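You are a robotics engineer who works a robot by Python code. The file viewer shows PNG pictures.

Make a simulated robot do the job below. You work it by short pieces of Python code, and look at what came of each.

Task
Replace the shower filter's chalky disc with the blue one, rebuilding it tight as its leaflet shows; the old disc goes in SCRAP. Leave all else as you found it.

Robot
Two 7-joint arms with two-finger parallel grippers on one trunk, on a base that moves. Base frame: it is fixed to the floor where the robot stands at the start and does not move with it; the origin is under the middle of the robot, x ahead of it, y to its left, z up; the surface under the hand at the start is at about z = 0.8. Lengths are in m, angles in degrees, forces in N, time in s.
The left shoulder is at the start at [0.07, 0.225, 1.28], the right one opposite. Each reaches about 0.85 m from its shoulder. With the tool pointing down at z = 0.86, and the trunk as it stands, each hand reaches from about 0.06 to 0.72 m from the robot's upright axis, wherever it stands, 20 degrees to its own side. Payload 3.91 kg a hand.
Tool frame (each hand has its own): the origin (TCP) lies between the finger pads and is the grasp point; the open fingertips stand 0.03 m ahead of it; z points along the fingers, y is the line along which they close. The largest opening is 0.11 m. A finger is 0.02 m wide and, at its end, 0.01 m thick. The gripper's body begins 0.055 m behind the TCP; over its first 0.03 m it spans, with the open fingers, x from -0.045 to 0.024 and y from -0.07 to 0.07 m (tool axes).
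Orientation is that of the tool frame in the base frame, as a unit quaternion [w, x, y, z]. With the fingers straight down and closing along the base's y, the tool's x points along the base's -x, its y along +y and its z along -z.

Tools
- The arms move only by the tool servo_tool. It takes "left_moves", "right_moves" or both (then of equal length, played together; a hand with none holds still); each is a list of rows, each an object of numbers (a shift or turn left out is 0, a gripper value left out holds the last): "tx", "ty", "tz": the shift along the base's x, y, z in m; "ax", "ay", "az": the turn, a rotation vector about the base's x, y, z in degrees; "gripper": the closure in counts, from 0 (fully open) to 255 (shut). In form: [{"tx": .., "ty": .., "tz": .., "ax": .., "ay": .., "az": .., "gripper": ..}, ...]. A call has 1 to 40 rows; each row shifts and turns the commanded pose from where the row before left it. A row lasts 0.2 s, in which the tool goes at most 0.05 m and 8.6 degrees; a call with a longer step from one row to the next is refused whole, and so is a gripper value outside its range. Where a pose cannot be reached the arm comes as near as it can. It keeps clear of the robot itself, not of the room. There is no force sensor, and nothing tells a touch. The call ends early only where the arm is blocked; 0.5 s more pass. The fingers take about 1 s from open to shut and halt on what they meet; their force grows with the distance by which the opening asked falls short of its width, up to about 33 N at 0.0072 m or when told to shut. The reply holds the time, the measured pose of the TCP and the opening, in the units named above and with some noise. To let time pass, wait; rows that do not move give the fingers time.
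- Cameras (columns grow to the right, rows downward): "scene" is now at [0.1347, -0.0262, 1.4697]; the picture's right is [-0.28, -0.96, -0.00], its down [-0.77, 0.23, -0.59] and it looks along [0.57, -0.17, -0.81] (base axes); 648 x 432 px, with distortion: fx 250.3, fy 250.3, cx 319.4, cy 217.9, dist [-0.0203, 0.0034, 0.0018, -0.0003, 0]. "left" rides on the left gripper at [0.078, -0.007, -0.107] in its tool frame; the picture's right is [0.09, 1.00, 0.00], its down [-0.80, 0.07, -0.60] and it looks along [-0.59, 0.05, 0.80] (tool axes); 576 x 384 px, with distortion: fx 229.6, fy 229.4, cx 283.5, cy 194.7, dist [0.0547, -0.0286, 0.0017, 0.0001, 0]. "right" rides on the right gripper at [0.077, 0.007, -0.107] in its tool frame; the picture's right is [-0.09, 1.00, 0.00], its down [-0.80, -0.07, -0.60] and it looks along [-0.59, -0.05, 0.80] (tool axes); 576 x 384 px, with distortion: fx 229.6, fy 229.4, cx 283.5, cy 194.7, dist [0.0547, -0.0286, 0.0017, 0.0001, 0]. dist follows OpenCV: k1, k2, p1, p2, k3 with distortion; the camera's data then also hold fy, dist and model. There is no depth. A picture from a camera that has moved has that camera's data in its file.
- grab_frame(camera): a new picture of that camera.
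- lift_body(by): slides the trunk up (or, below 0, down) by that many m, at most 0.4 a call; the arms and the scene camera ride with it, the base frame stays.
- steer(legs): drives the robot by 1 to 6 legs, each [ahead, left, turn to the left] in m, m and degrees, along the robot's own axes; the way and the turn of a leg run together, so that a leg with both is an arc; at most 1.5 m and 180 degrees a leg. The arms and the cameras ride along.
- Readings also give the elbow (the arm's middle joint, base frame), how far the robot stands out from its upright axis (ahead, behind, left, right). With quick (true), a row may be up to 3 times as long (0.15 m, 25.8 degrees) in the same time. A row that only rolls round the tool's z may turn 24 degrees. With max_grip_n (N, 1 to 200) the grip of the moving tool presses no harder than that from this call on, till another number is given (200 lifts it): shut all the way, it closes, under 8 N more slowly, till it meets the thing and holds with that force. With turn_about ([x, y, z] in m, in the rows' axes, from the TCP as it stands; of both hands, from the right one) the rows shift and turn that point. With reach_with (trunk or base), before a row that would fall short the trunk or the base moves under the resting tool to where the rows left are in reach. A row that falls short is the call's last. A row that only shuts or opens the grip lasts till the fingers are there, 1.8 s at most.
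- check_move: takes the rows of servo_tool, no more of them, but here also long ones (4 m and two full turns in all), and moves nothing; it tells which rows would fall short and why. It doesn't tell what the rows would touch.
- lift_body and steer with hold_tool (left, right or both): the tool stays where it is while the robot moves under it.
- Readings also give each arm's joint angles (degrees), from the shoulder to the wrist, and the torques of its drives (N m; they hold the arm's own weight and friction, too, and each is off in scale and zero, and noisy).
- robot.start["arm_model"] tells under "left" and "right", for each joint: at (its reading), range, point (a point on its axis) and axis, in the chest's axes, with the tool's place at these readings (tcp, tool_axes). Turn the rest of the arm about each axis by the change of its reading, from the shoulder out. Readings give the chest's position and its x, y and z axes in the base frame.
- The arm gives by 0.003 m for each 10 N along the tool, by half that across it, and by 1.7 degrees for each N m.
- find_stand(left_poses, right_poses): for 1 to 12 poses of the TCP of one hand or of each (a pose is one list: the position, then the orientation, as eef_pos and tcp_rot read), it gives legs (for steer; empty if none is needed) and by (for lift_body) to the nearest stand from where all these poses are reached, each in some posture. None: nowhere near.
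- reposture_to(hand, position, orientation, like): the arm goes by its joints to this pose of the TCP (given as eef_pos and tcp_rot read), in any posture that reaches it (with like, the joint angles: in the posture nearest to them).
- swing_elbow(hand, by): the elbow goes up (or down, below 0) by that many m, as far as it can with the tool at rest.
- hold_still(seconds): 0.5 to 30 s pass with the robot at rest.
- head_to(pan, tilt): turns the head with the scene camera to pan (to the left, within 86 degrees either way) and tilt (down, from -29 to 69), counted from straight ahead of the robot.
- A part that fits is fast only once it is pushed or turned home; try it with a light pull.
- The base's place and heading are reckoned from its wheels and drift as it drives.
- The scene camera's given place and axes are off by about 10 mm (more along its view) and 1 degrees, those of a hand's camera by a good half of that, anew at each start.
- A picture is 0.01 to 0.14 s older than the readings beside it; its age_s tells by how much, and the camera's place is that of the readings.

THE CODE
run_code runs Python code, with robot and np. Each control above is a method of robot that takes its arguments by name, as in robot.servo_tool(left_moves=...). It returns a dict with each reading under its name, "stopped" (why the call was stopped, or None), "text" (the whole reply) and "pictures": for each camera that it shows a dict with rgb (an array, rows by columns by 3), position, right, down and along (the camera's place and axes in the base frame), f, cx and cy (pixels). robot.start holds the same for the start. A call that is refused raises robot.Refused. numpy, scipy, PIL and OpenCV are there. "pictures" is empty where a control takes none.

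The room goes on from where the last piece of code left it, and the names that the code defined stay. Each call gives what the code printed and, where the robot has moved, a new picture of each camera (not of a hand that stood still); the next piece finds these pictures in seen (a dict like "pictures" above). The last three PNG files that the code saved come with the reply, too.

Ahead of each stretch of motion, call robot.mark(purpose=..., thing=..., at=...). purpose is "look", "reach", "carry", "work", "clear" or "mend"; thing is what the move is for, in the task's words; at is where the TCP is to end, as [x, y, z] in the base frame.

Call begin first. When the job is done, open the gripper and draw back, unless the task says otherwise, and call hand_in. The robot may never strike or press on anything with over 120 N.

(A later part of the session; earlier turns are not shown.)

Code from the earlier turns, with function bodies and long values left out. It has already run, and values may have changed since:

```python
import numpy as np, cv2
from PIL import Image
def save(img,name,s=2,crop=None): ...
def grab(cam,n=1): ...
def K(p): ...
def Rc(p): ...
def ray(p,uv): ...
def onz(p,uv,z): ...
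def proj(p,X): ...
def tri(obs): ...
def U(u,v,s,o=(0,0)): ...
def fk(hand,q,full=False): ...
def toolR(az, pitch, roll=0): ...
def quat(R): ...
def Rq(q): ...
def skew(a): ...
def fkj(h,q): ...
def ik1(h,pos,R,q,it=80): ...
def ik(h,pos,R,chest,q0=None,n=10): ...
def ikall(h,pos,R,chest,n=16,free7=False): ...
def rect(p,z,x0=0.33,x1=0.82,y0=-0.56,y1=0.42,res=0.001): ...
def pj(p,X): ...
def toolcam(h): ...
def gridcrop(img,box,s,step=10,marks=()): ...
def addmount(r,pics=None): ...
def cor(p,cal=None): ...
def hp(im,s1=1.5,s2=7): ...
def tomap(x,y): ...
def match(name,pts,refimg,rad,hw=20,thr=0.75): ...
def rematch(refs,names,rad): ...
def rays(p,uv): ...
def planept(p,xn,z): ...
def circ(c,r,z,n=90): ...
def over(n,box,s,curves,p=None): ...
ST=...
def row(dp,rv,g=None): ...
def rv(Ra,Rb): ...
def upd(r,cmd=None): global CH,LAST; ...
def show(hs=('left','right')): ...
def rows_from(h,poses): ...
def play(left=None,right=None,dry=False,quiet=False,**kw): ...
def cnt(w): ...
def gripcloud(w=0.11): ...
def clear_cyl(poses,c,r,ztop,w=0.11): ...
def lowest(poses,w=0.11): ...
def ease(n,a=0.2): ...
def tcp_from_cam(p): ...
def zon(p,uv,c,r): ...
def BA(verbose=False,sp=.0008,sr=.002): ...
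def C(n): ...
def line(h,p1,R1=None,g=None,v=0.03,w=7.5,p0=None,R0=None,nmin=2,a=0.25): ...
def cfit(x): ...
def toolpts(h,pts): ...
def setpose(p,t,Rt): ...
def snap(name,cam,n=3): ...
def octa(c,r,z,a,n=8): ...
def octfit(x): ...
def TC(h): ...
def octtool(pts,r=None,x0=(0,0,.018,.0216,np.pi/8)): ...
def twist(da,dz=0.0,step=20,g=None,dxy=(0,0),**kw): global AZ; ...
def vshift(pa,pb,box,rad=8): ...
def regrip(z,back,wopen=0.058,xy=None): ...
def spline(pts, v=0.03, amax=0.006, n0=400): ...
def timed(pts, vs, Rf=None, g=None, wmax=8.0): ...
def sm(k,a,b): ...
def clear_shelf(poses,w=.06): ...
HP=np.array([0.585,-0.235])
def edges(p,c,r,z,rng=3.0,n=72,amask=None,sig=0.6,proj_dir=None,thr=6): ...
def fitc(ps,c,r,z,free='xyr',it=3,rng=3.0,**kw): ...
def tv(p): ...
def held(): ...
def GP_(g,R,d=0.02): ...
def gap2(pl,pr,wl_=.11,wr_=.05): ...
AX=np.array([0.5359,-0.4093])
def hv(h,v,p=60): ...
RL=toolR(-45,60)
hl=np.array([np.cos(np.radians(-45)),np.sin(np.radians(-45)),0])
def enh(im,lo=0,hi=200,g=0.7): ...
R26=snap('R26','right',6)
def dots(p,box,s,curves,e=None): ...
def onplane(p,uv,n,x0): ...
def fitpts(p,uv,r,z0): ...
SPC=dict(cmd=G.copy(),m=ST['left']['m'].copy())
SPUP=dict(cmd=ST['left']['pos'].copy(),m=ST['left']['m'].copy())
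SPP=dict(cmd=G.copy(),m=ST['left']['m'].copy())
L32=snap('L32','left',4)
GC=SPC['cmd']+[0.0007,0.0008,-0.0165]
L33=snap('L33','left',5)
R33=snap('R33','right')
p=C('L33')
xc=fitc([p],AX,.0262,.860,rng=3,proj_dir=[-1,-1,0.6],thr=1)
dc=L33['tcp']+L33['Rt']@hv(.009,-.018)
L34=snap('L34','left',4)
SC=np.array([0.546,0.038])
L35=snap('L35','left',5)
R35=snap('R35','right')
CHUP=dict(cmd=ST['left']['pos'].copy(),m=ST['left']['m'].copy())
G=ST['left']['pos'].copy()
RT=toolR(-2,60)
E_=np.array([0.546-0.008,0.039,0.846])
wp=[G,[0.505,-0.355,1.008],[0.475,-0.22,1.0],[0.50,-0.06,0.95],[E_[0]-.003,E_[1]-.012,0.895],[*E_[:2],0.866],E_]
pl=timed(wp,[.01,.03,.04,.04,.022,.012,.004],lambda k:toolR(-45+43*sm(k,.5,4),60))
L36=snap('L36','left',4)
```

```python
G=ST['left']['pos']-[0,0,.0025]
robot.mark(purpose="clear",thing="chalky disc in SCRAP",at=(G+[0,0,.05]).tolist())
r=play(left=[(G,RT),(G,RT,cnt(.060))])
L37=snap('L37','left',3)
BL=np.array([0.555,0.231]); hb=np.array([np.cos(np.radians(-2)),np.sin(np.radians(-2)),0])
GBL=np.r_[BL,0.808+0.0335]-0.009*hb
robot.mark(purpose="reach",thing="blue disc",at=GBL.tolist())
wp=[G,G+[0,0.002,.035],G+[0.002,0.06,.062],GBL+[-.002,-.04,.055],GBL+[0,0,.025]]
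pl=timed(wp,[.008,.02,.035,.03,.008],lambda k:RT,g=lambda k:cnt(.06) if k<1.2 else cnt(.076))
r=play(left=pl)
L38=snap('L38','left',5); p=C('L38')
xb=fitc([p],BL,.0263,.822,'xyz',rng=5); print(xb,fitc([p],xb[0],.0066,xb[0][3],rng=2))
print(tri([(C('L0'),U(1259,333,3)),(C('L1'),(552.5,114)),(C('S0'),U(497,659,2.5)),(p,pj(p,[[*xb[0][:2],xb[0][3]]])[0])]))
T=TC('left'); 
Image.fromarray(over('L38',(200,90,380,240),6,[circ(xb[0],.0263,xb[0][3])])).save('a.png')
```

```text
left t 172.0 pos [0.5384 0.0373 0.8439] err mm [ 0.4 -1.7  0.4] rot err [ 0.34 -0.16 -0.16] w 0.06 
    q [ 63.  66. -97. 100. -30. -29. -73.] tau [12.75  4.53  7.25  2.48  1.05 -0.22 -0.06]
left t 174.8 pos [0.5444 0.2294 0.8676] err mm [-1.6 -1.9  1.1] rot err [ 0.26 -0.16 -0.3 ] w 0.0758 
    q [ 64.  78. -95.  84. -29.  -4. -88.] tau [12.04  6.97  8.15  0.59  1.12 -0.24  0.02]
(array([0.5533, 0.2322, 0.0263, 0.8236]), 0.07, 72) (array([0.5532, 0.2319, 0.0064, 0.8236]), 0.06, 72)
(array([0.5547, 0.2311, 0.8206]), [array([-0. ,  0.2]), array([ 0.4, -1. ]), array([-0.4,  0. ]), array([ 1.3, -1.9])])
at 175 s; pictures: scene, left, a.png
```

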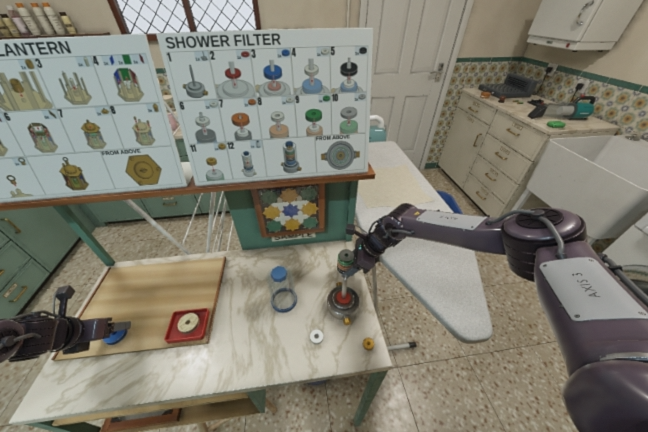

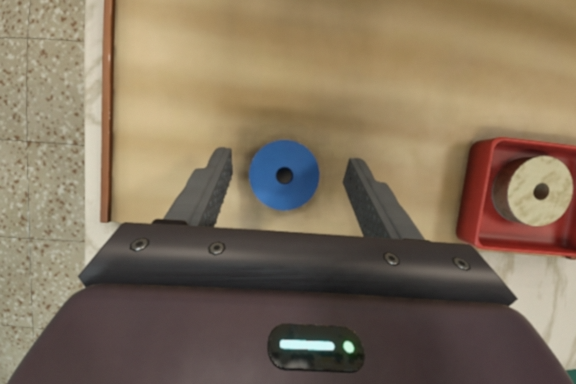

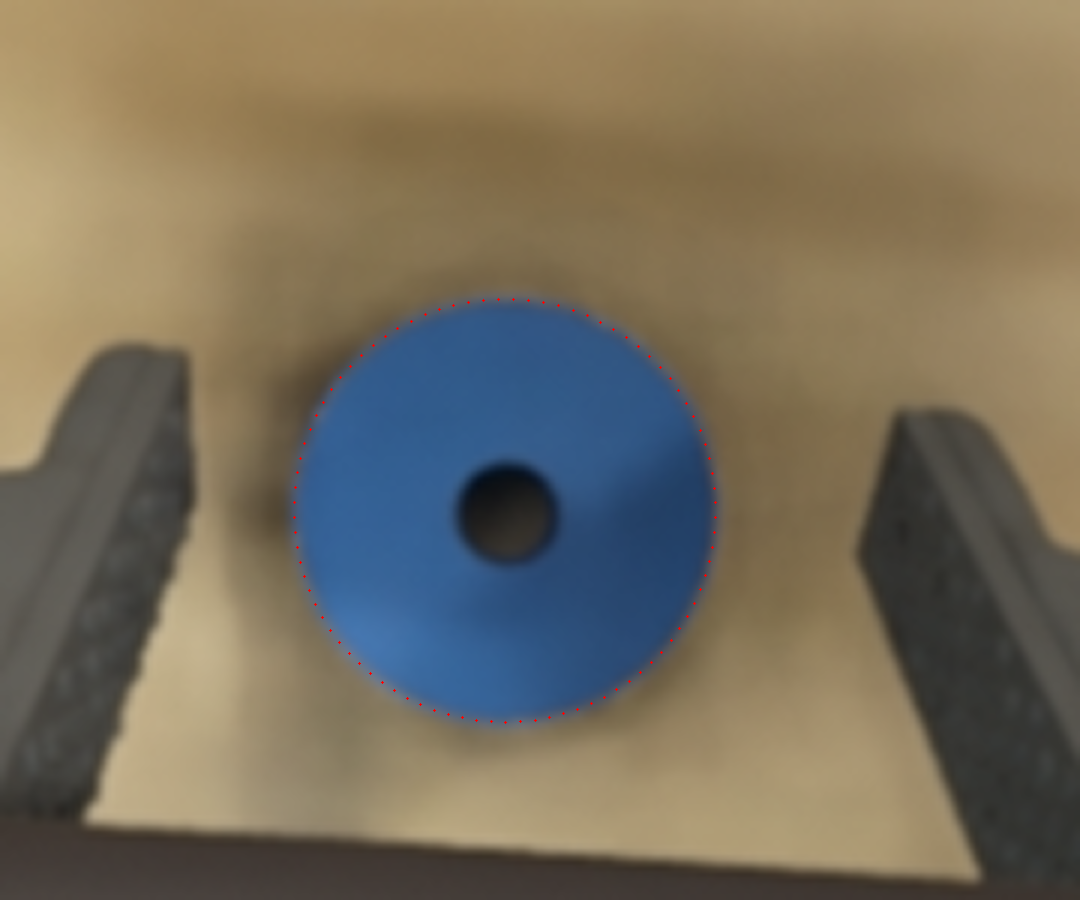

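```python
p=C('L36'); c0=L36['tcp']+L36['Rt']@hv(.009,-.017)
xk=fitc([p],c0[:2],.0263,c0[2],'xyz',rng=4,amask=None); rel=L36['Rt'].T@(np.array([*xk[0][:2],xk[0][3]])-L36['tcp']); print('chalky top in tool',rel,xk,'v',xk[0][3]-L36['tcp'][2])
top=np.array([*xb[0][:2],xb[0][3]])
v=xk[0][3]-L36['tcp'][2]-0.0022
tcp_t=top-RT@hv(.009,v); print(tcp_t,L38['tcp'])
G0=ST['left']['pos'].copy(); G=G0+(tcp_t-L38['tcp']); print(G-G0)
assert 0.838<tcp_t[2]<0.848
r=play(left=line('left',G,v=.01))
L39=snap('L39','left',4); p=C('L39'); x=fitc([p],top[:2],.0263,top[2],'xyz',rng=4); print('blue top in tool',L39['Rt'].T@(np.array([*x[0][:2],x[0][3]])-L39['tcp']),'v',x[0][3]-L39['tcp'][2],v)
r=play(left=[(G,RT,255)],max_grip_n=18)
L40=snap('L40','left',4)
Image.fromarray(np.hstack([gridcrop(q['rgb'],(240,125,340,225),8) for q in (L36,L40)])).save('a.png')
```

```text
chalky top in tool [ 0.0009 -0.0003  0.017 ] (array([0.548 , 0.0383, 0.0263, 0.8309]), 0.12, 63) v -0.014294093392686724
[0.5443 0.2325 0.8401] [0.545  0.2299 0.8671]
[-0.0007  0.0025 -0.027 ]
left t 176.1 pos [0.547 0.233 0.84 ] err mm [ 1.7 -0.8  0.5] rot err [ 0.26 -0.16 -0.3 ] w 0.0758 
    q [ 61.  75. -96.  79. -25.  -2. -89.] tau [11.06  7.87  6.96  0.6   1.32 -0.22  0.02]
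blue top in tool [-0.0022 -0.0003  0.0173] v -0.016100271538033062 -0.016494093392686725
left t 177.7 pos [0.5458 0.2322 0.839 ] err mm [ 0.5 -1.6 -0.5] rot err [-0.14 -0.38 -0.17] w 0.0532 
    q [ 61.  75. -96.  79. -24.  -2. -89.] tau [10.92  7.19  6.81 -0.42  1.11 -0.1   0.  ]
at 178 s; pictures: scene, left, a.png
```

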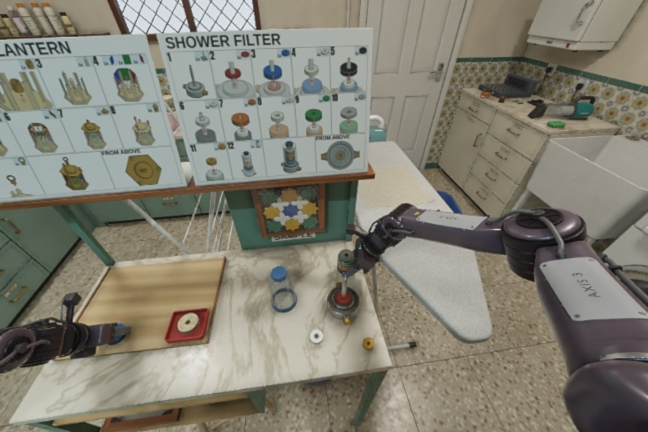

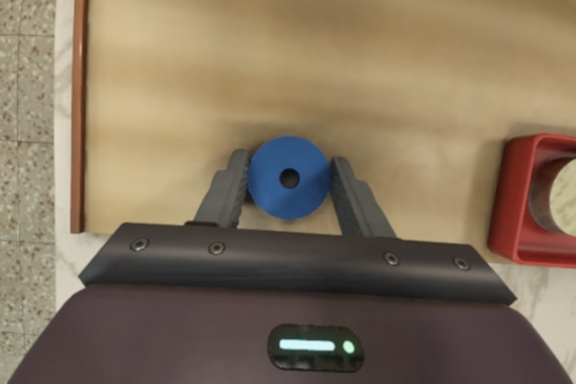

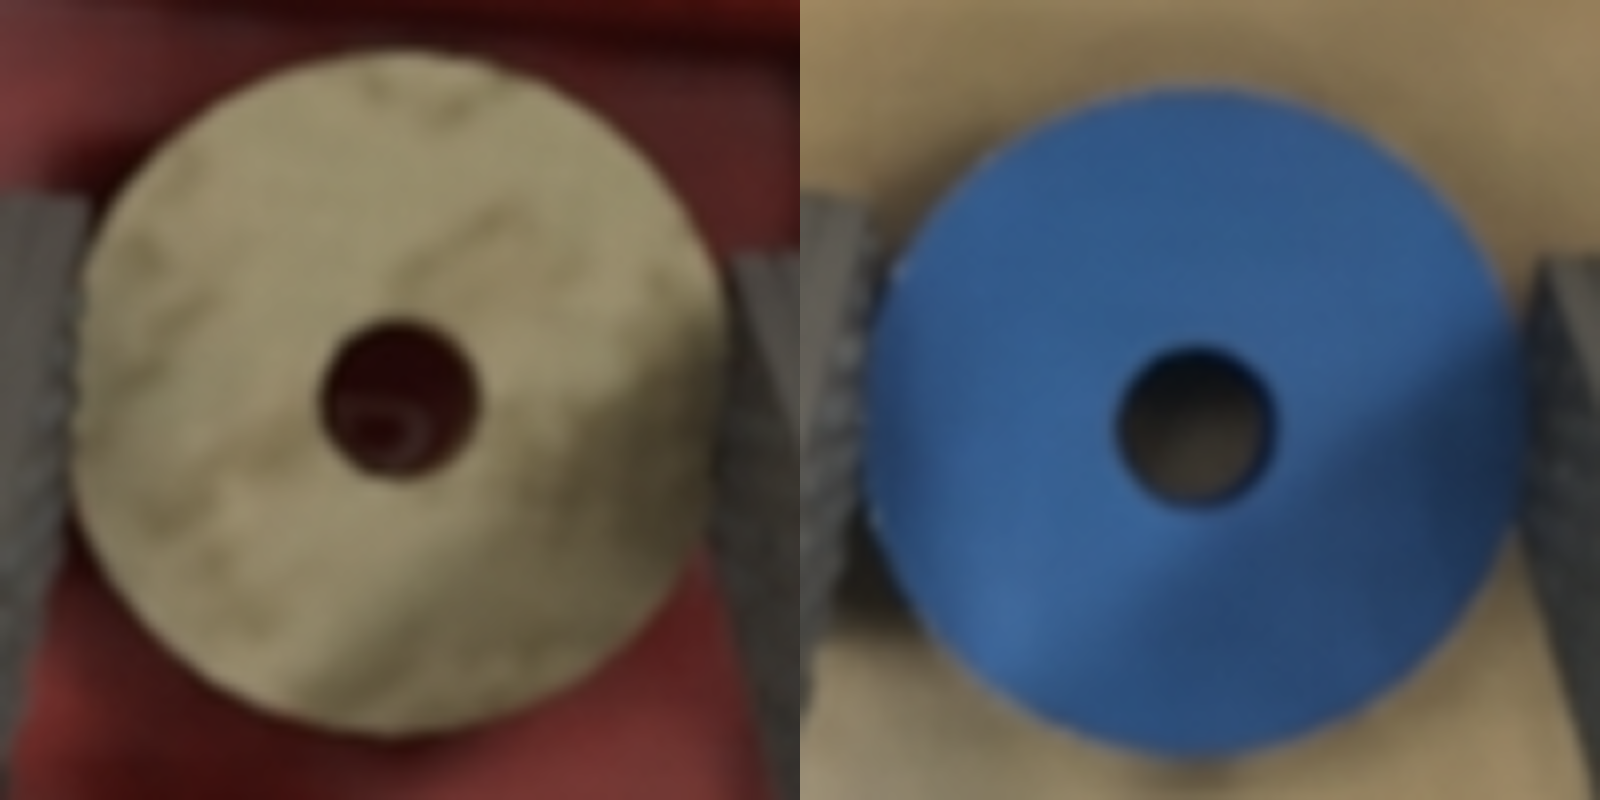

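```python
G=ST['left']['pos'].copy()
E_=CHUP['cmd']+0.0022*hl+[0,0,-0.002]
robot.mark(purpose="carry",thing="blue disc",at=[E_[0],E_[1],0.879])
wp=[G,G+[0,-.003,.035],[0.51,0.08,0.95],[0.475,-0.20,1.005],[0.505,-0.355,1.012],E_+[-.003,.006,.007],E_]
pl=timed(wp,[.008,.025,.045,.045,.026,.008,.004],lambda k:toolR(-2-43*sm(k,1,4.3),60))
print(len(pl),clear_cyl(pl,AX,.006,.951,.053).min(),clear_cyl(pl,HP,.04,.95,.053).min())
r=play(left=pl)
L41=snap('L41','left',6)
Image.fromarray(np.hstack([gridcrop(enh(q['rgb'],0,200,.8),(265,150,315,205),15) for q in (L35,L41)])).save('a.png')
```

```text
24 0.023069617167678646 0.045263836336298914
left t 183.7 pos [ 0.5321 -0.4043  0.9936] err mm [-0.5 -1.  -2. ] rot err [-0.1  -0.2   0.07] w 0.0529 
    q [ 82.   8. -90.  86. -61. -24. -64.] tau [17.78 -0.62  8.87  1.97  1.08 -0.32 -0.03]
at 184 s; pictures: scene, left, a.png
```

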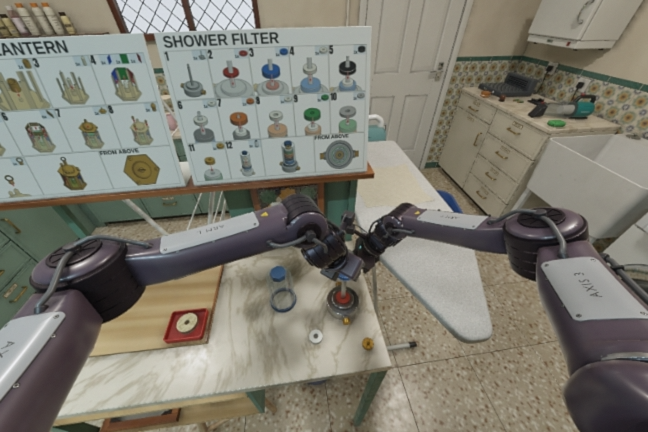

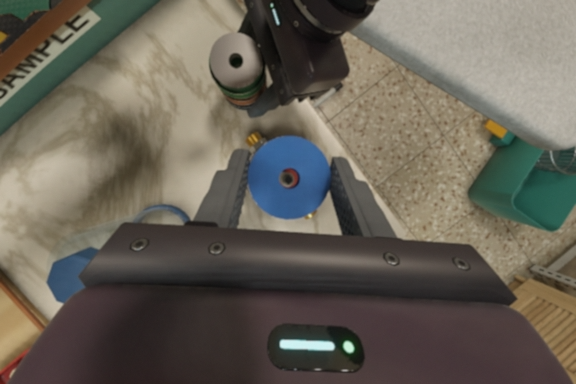

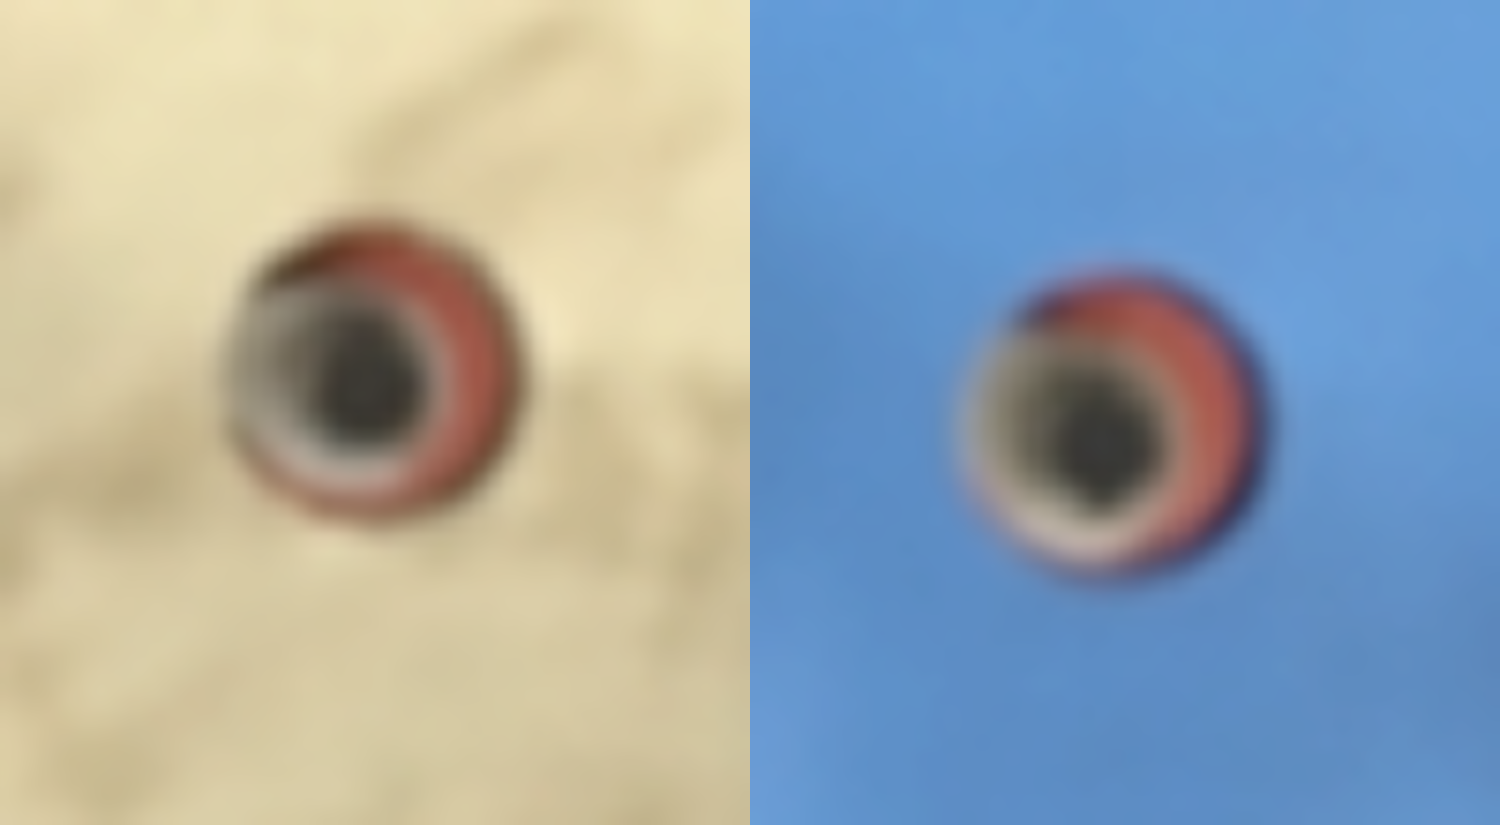

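```python
def offs(n,hole,tip,zh,zt=0.951):
    p=C(n); a=onz(p,hole,zh); b=onz(p,tip,zt); return (b-a)[:2],b
d,b=offs('L35',U(378,372,15,(265,150)),U(363,378,15,(265,150)),L35['tcp'][2]-.0143); print('chalky',d*1000,b)
d,b=offs('L41',U(368,425,15,(265,150)),U(353,443,15,(265,150)),L41['tcp'][2]-.0155); print('blue',d*1000,b)
G0=ST['left']['pos'].copy(); G=G0+[d[0],d[1],-0.006]
Gm=G+[-0.0007,0,-0.042]
r=play(left=timed([G0,G,Gm],[.004,.007,.006],lambda k:RL))
L42=snap('L42','left',4); R42=snap('R42','right')
Image.fromarray(gridcrop(enh(L42['rgb'],0,200,.8),(240,125,340,225),8)).save('a.png'); save(R42['rgb'],'b.png',4,(0,80,260,330))
```

```text
chalky [-1.4402 -0.6757] [ 0.5358 -0.4093  0.951 ]
blue [-1.986   0.2621] [ 0.5357 -0.4087  0.951 ]
left t 185.7 pos [ 0.5305 -0.4046  0.9457] err mm [ 0.6 -1.5 -1.9] rot err [-0.05 -0.1   0.06] w 0.0529 
    q [ 77.   7. -94.  84. -54. -26. -68.] tau [17.74 -1.34  8.03  2.25  1.18 -0.39  0.03]
at 186 s; pictures: scene, left, a.png, b.png
```

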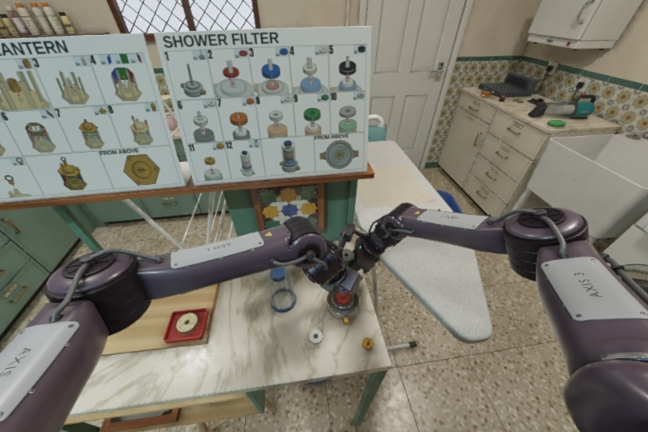

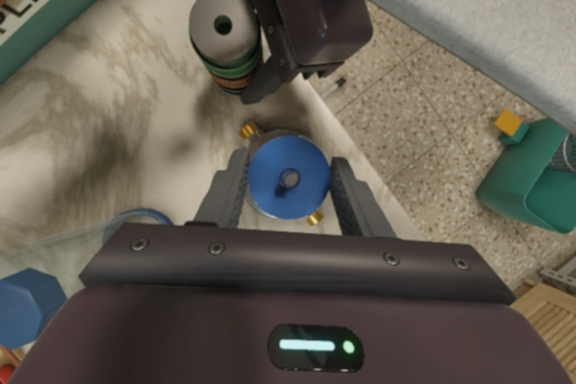

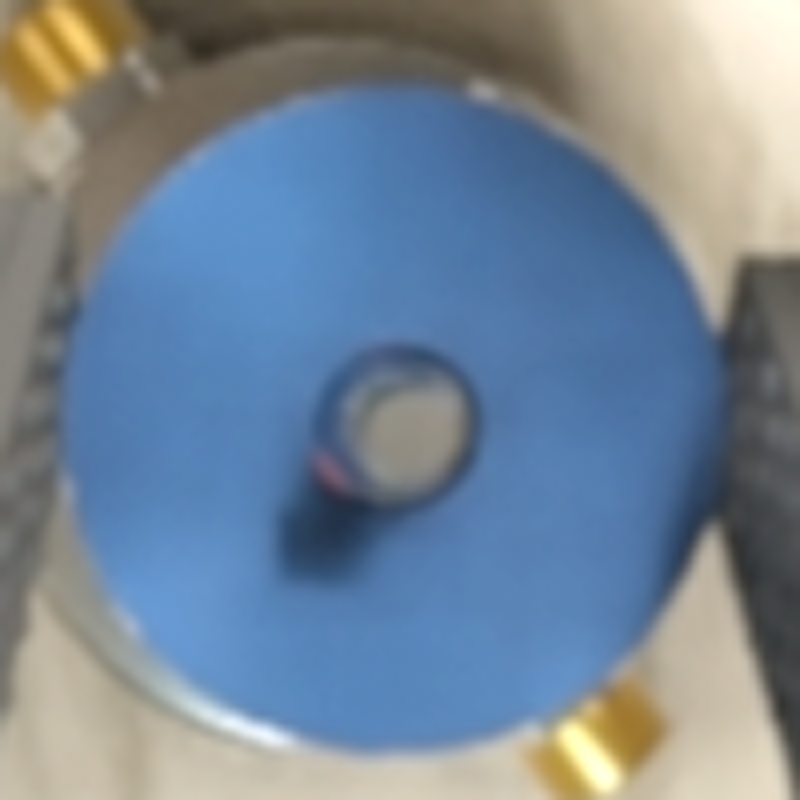

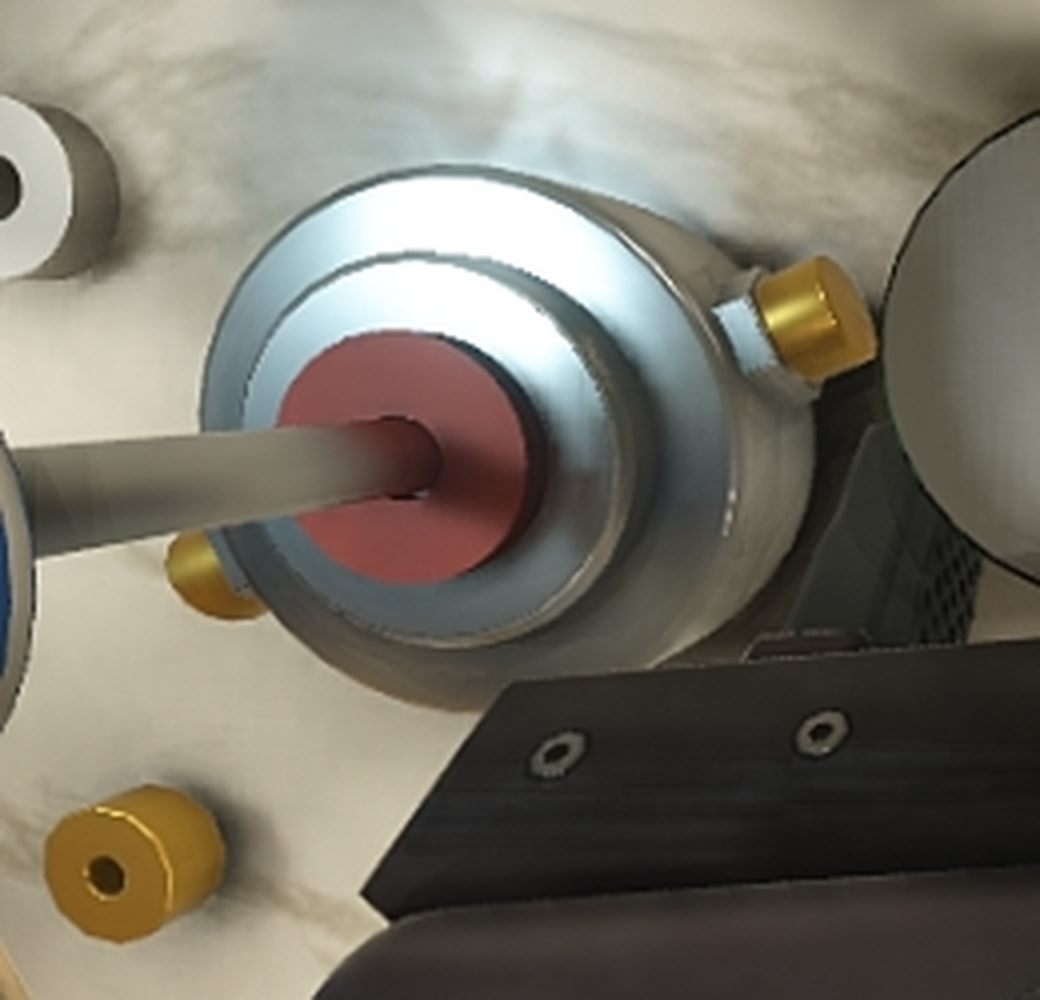

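```python
G0=ST['left']['pos'].copy(); G=np.array([G0[0]-0.0003,G0[1]+0.0001,0.8795])
r=play(left=timed([G0,G0*.5+G*.5,G+[0,0,.012],G],[.006,.013,.009,.003],lambda k:RL))
L43=snap('L43','left',4); R43=snap('R43','right')
Image.fromarray(gridcrop(enh(L43['rgb'],0,200,.8),(240,125,340,225),8)).save('a.png')
Image.fromarray(np.hstack([gridcrop(q['rgb'],(20,130,170,270),5) for q in (R33,R43)])).save('b.png')
```

```text
left t 187.6 pos [ 0.531  -0.404   0.8797] err mm [ 1.4 -1.   0.2] rot err [-0.14 -0.3   0.08] w 0.0529 
    q [  72.    6. -100.   78.  -45.  -27.  -75.] tau [17.08 -2.5   7.67  3.23  0.88  0.03  0.01]
at 188 s; pictures: scene, left, a.png, b.png
```

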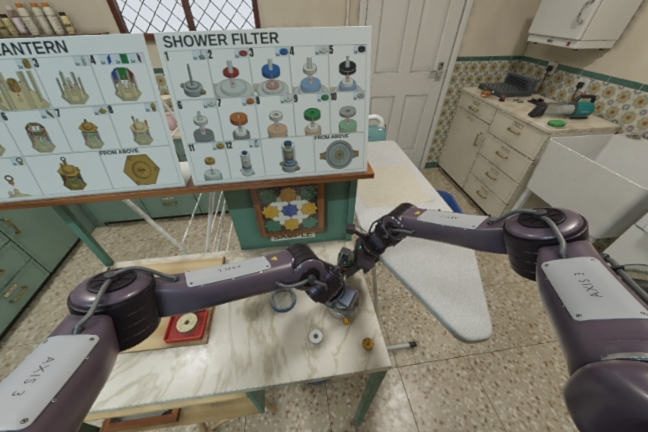

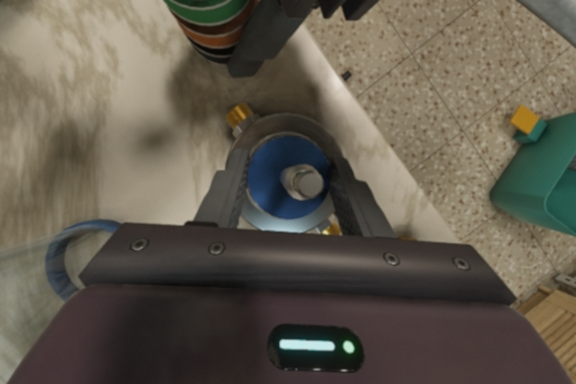

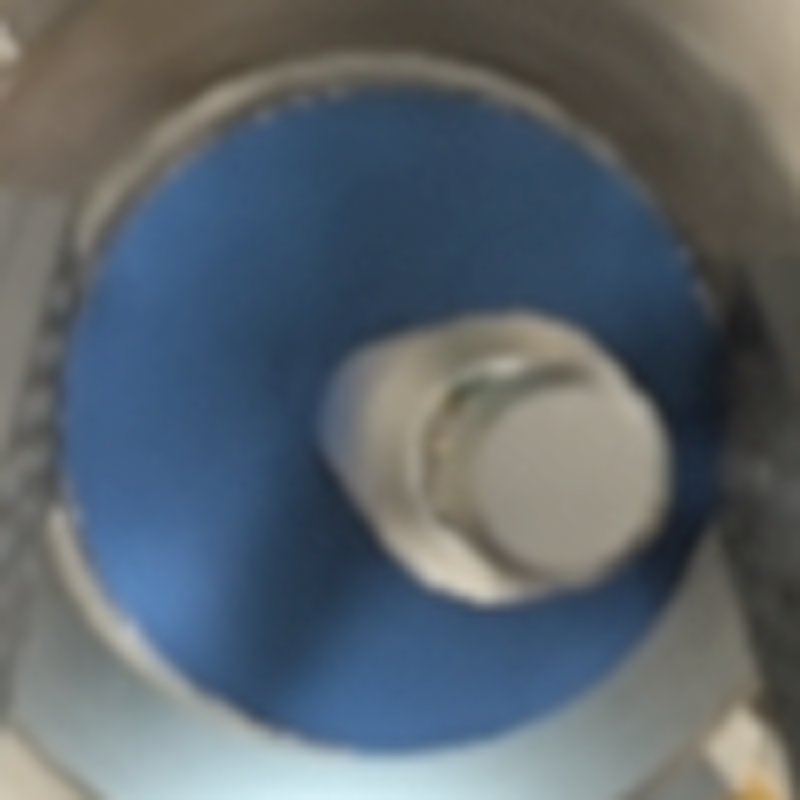

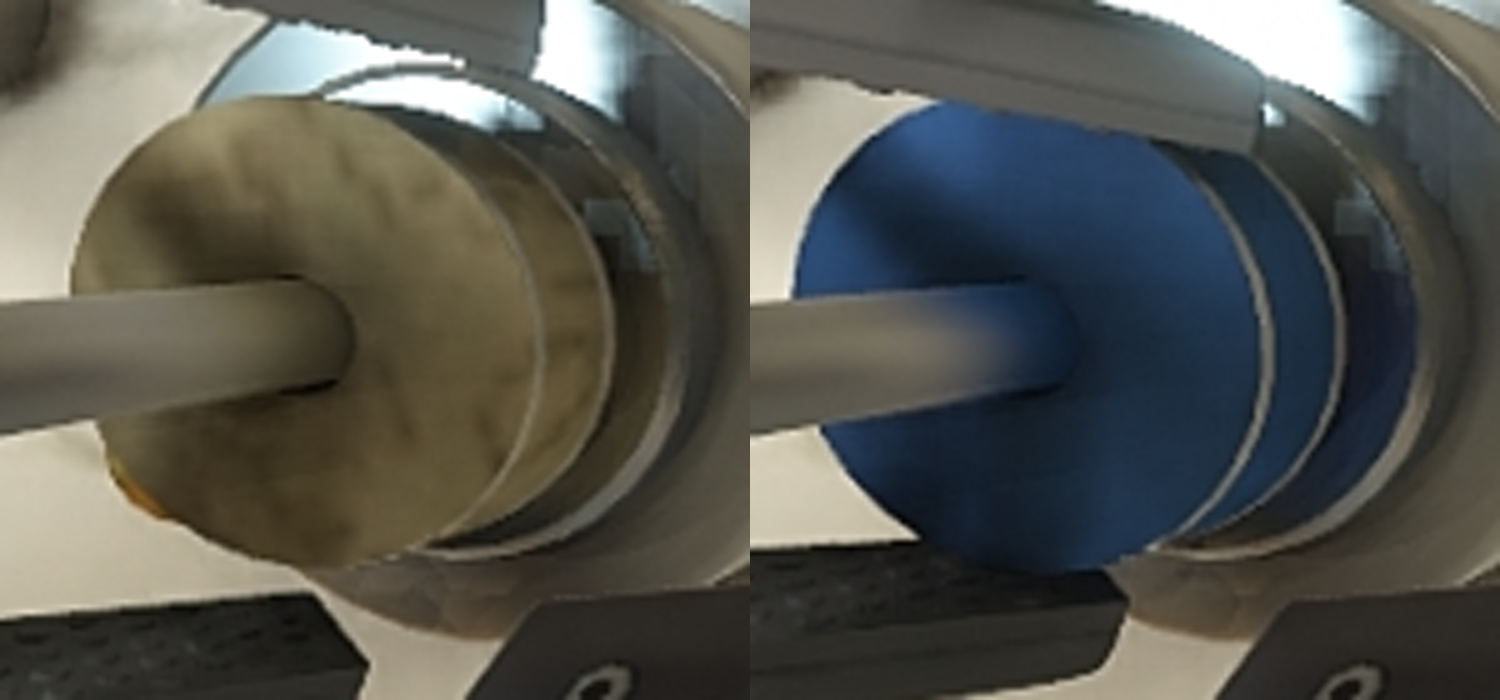

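```python
G=ST['left']['pos']+[0.0003,0.0003,-0.0035]
r=play(left=[(G+[0,0,.0015],RL),(G,RL)])
R44=snap('R44','right')
Image.fromarray(np.hstack([gridcrop(q['rgb'],(20,130,170,270),5) for q in (R33,R44)])).save('b.png')
```

```text
left t 188.2 pos [ 0.5293 -0.4045  0.8795] err mm [-0.6 -1.8  3.5] rot err [-0.34 -0.49  0.04] w 0.0529 
    q [  72.    6. -100.   78.  -44.  -27.  -75.] tau [13.54 -2.58  5.23  1.79  0.34  0.27 -0.09]
at 188 s; pictures: scene, b.png
```

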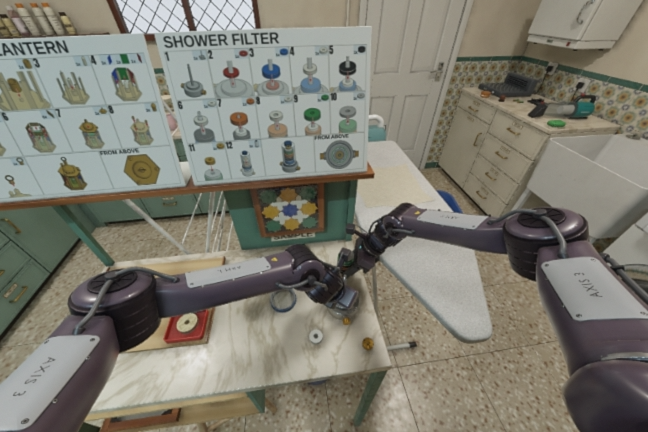

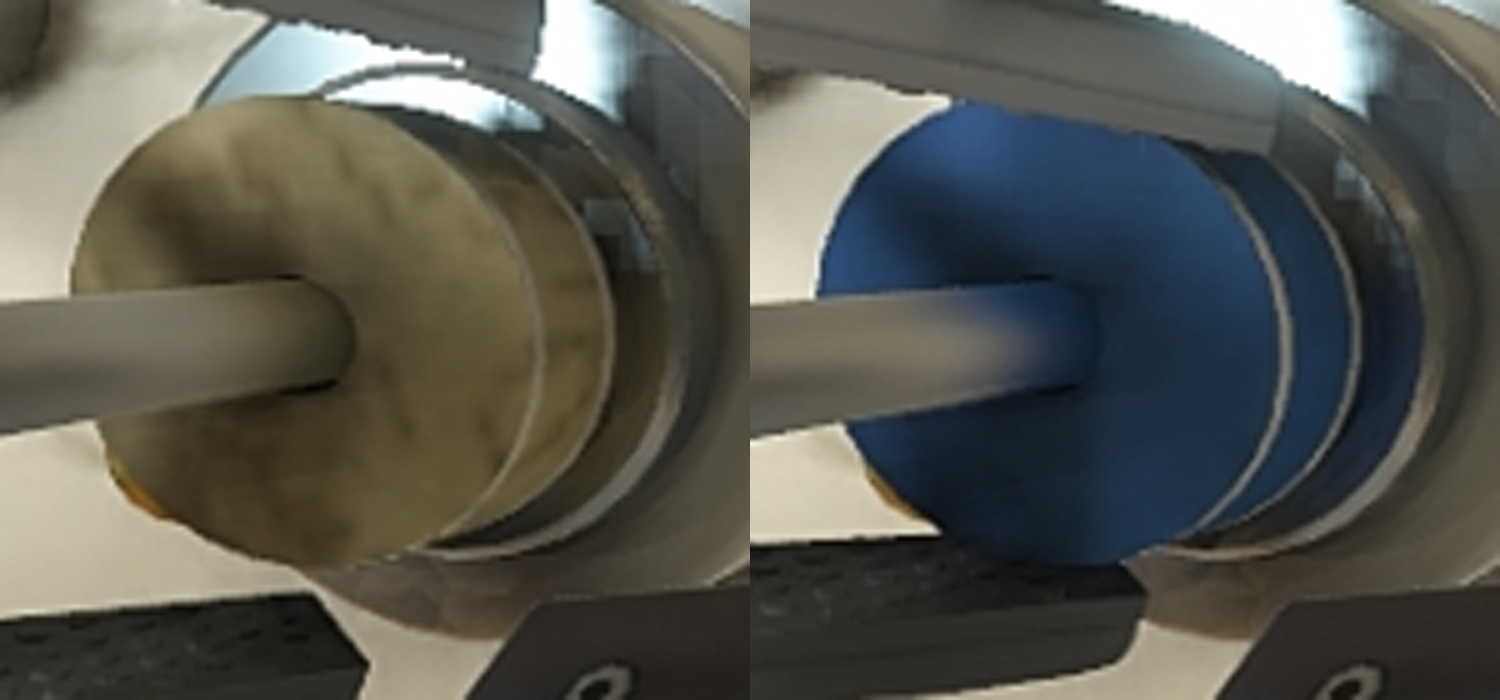

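```python
G=ST['left']['pos']+[0,0,0.003]
robot.mark(purpose="clear",thing="blue disc",at=(G-0.055*hl+[0,0,.012]).tolist())
r=play(left=[(G,RL),(G,RL,cnt(.070))],quiet=True)
robot.mark(purpose="reach",thing="white spacer",at=SPP['cmd'].tolist())
E_=SPP['cmd']+[0,0,0.0008]
pl=timed([G,G-0.02*hl+[0,0,.003],G-0.07*hl+[0,0,.006],E_+[.004,-.005,.03],E_+[0,0,.012],E_],[.006,.016,.024,.018,.01,.004],lambda k:RL,g=lambda k:cnt(.07) if k<1.8 else cnt(.056))
print(len(pl),clear_cyl(pl,AX,.048,.83,.07).min())
r=play(left=pl)
L45=snap('L45','left',4); R45=snap('R45','right')
Image.fromarray(np.hstack([gridcrop(q['rgb'],(240,125,340,225),8) for q in (L32,L45)])).save('a.png')
Image.fromarray(np.hstack([gridcrop(q['rgb'],(20,130,170,270),5) for q in (R33,R45)])).save('b.png')
```

```text
11 0.019251825101409437
left t 191.6 pos [ 0.4474 -0.3093  0.8369] err mm [-1.2 -0.7  0.9] rot err [-0.15 -0.36 -0.44] w 0.0562 
    q [  69.   25. -109.  101.  -33.  -36.  -78.] tau [14.78 -0.43  7.6   3.9   1.15 -0.23 -0.02]
at 192 s; pictures: scene, left, a.png, b.png
```

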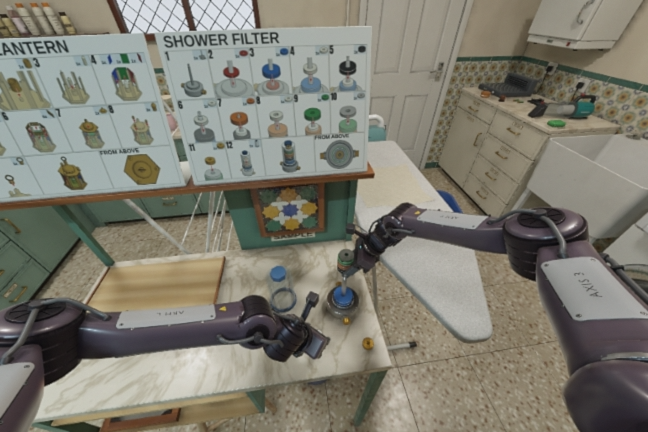

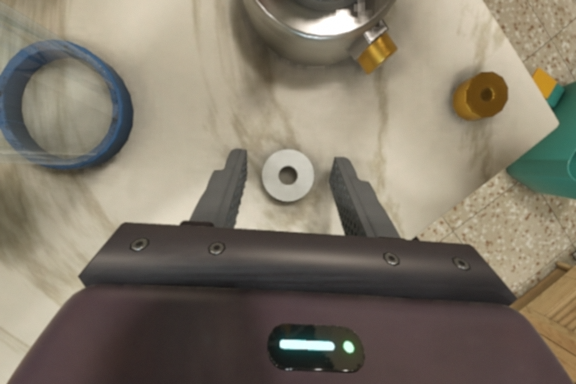

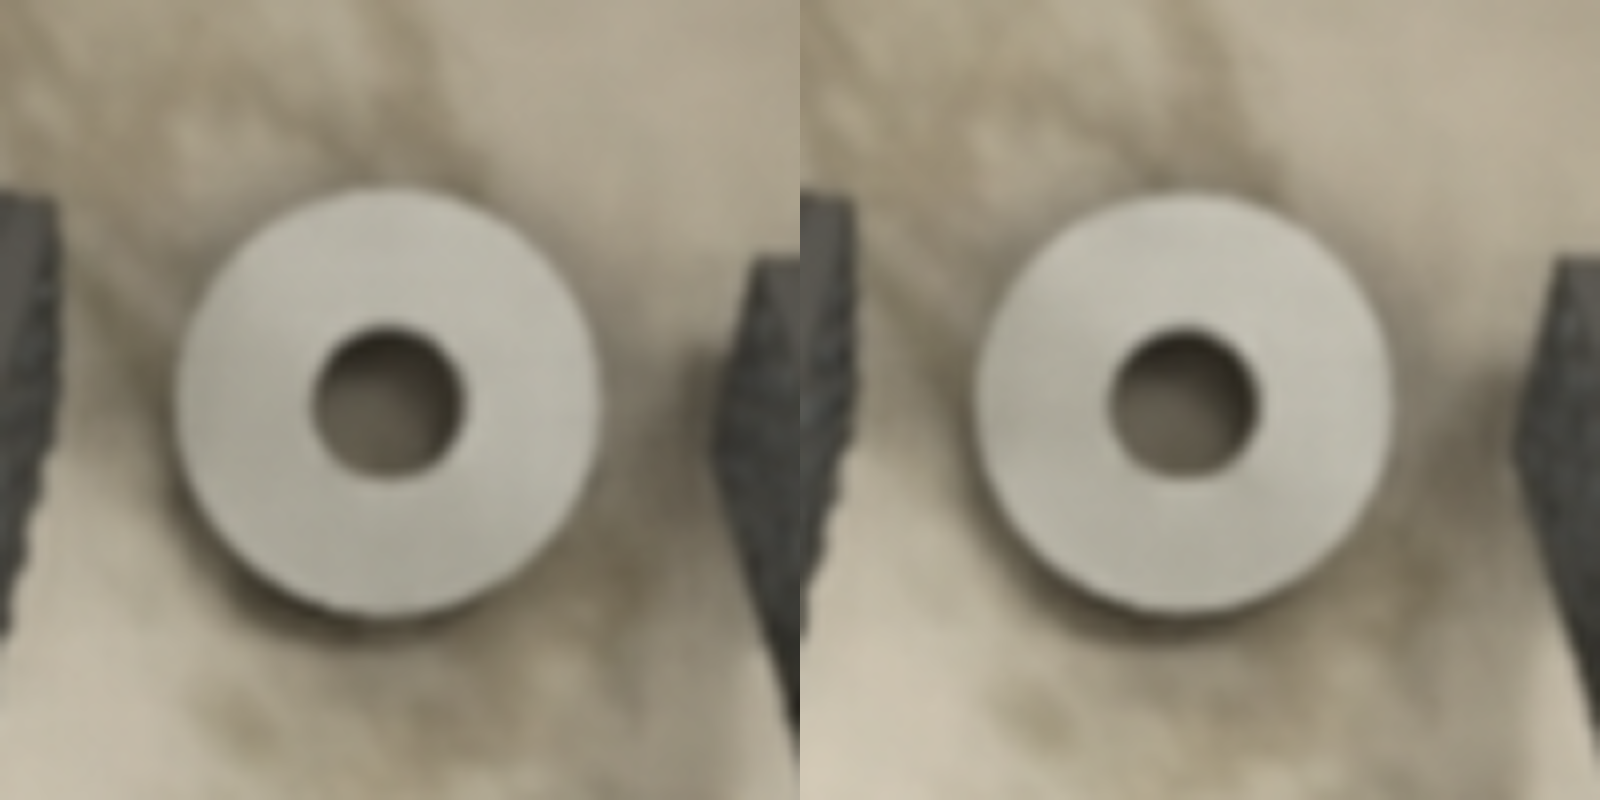

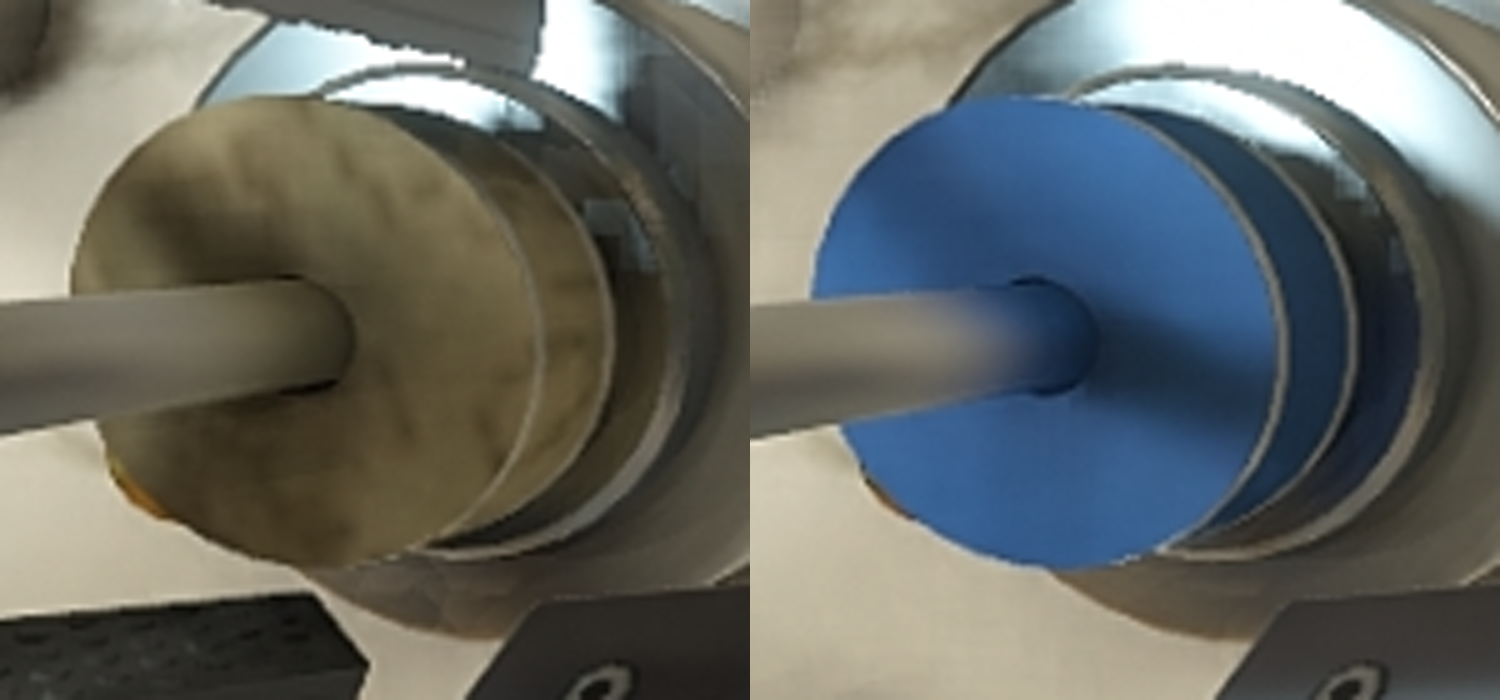

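```python
G=ST['left']['pos']-[0,0,0.0026]
r=play(left=[(G,RL),(G,RL,255)],max_grip_n=15)
L46=snap('L46','left',3)
assert 0.03<ST['left']['w']<0.038
E_=SPUP['cmd']+[0.0012,0,-0.002]
robot.mark(purpose="carry",thing="white spacer",at=[E_[0],E_[1],0.895])
pl=timed([G,G+[0,0,.03],G+[.018,-.02,.115],E_+[-.022,.026,.008],E_+[-.004,.005,.006],E_],[.006,.02,.028,.02,.008,.004],lambda k:RL)
print(len(pl),clear_cyl(pl,AX,.006,.951,.035).min())
r=play(left=pl)
L47=snap('L47','left',6)
Image.fromarray(np.hstack([gridcrop(enh(q['rgb'],0,230,.9),(255,140,325,210),11) for q in (L46,L47)])).save('a.png')
```

```text
left t 194.3 pos [ 0.4486 -0.3096  0.8342] err mm [-0.  -1.   0.8] rot err [ 0.03 -0.4  -0.24] w 0.0339 
    q [  68.   24. -109.  101.  -33.  -36.  -78.] tau [13.36 -0.88  6.86  3.26  0.92 -0.2  -0.01]
14 0.019037556029136298
left t 197.6 pos [ 0.5323 -0.4038  0.9953] err mm [ 1.2 -1.3 -2.8] rot err [-0.05 -0.4  -0.41] w 0.0339 
    q [ 83.   8. -91.  87. -60. -23. -64.] tau [18.28 -0.15  8.57  1.56  1.09 -0.46  0.03]
at 198 s; pictures: scene, left, a.png
```

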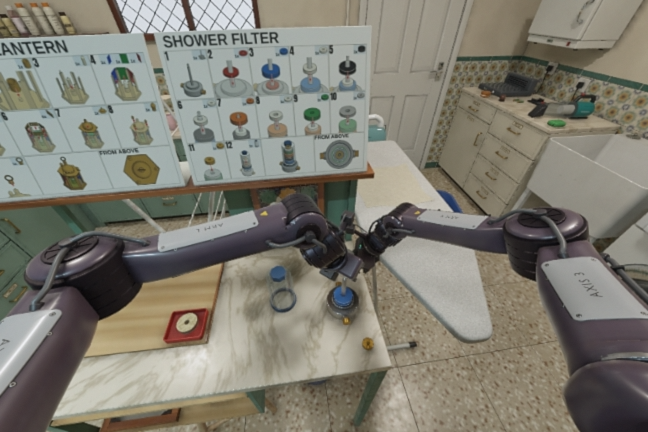

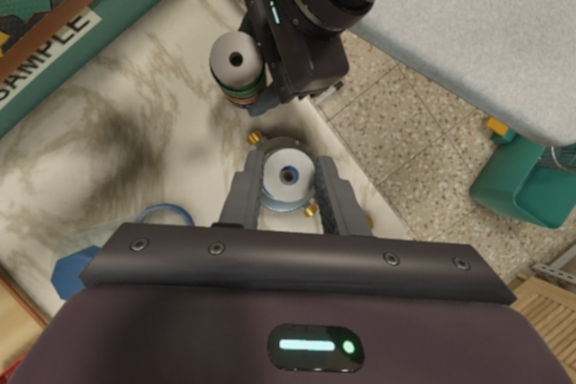

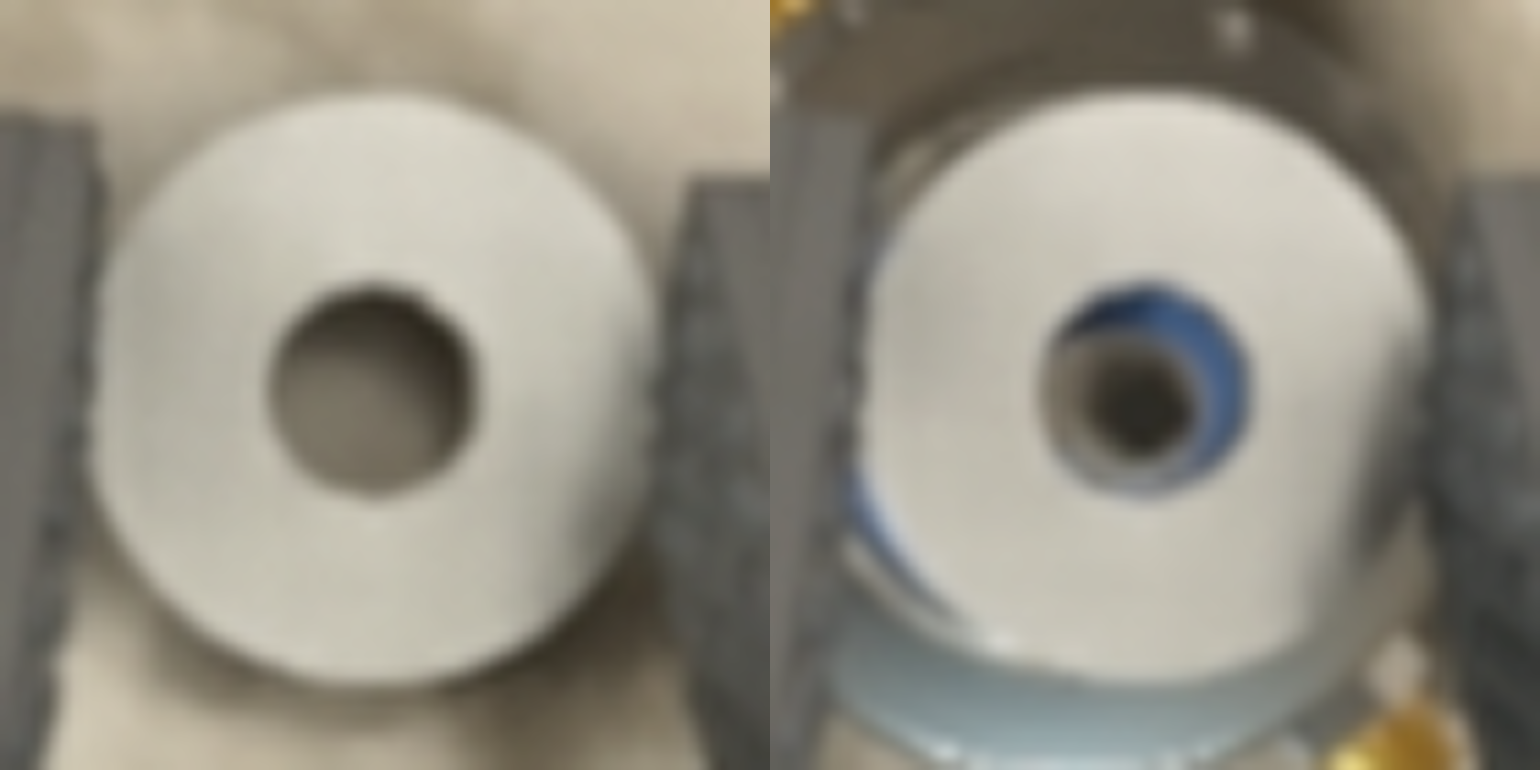

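```python
d,b=offs('L47',U(375,390,11,(255,140)),U(371,408,11,(255,140)),L47['tcp'][2]-.0255); print(d*1000,b)
G0=ST['left']['pos'].copy(); G=G0+[d[0],d[1]-0.0002,-0.006]
Gm=G+[-0.0005,0,-0.036]
r=play(left=timed([G0,G,Gm],[.004,.007,.006],lambda k:RL))
L48=snap('L48','left',4)
ok=ST['left']['tau'][0]>15.8 and ST['left']['m'][2]-Gm[2]<0.001; print(ok)
if ok:
    G0=ST['left']['pos'].copy(); G=np.array([G0[0]+0.0001,G0[1]+0.0003,0.8945])
    r=play(left=timed([G0,G0*.5+G*.5,G+[0,0,.012],G],[.006,.013,.008,.003],lambda k:RL))
R48=snap('R48','right')
Image.fromarray(gridcrop(enh(L48['rgb'],0,230,.9),(255,140,325,210),11)).save('a.png')
Image.fromarray(np.hstack([gridcrop(q['rgb'],(20,130,170,270),5) for q in (R26,R48)])).save('b.png')
```

```text
[-1.7093  0.3024] [ 0.5369 -0.4097  0.951 ]
left t 199.2 pos [ 0.5284 -0.4042  0.9521] err mm [-0.5 -1.8 -4. ] rot err [ 0.16 -0.46 -0.31] w 0.0339 
    q [ 79.   7. -95.  85. -55. -25. -67.] tau [17.64 -1.95  8.56  2.21  1.52  0.09 -0.03]
True
left t 201.1 pos [ 0.5302 -0.4032  0.8946] err mm [ 1.2 -1.1  0.1] rot err [-0.2  -0.46 -0.43] w 0.0339 
    q [  75.    6. -101.   80.  -46.  -26.  -72.] tau [16.2  -1.07  7.    1.68  0.79 -0.34 -0.06]
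at 201 s; pictures: scene, left, a.png, b.png
```

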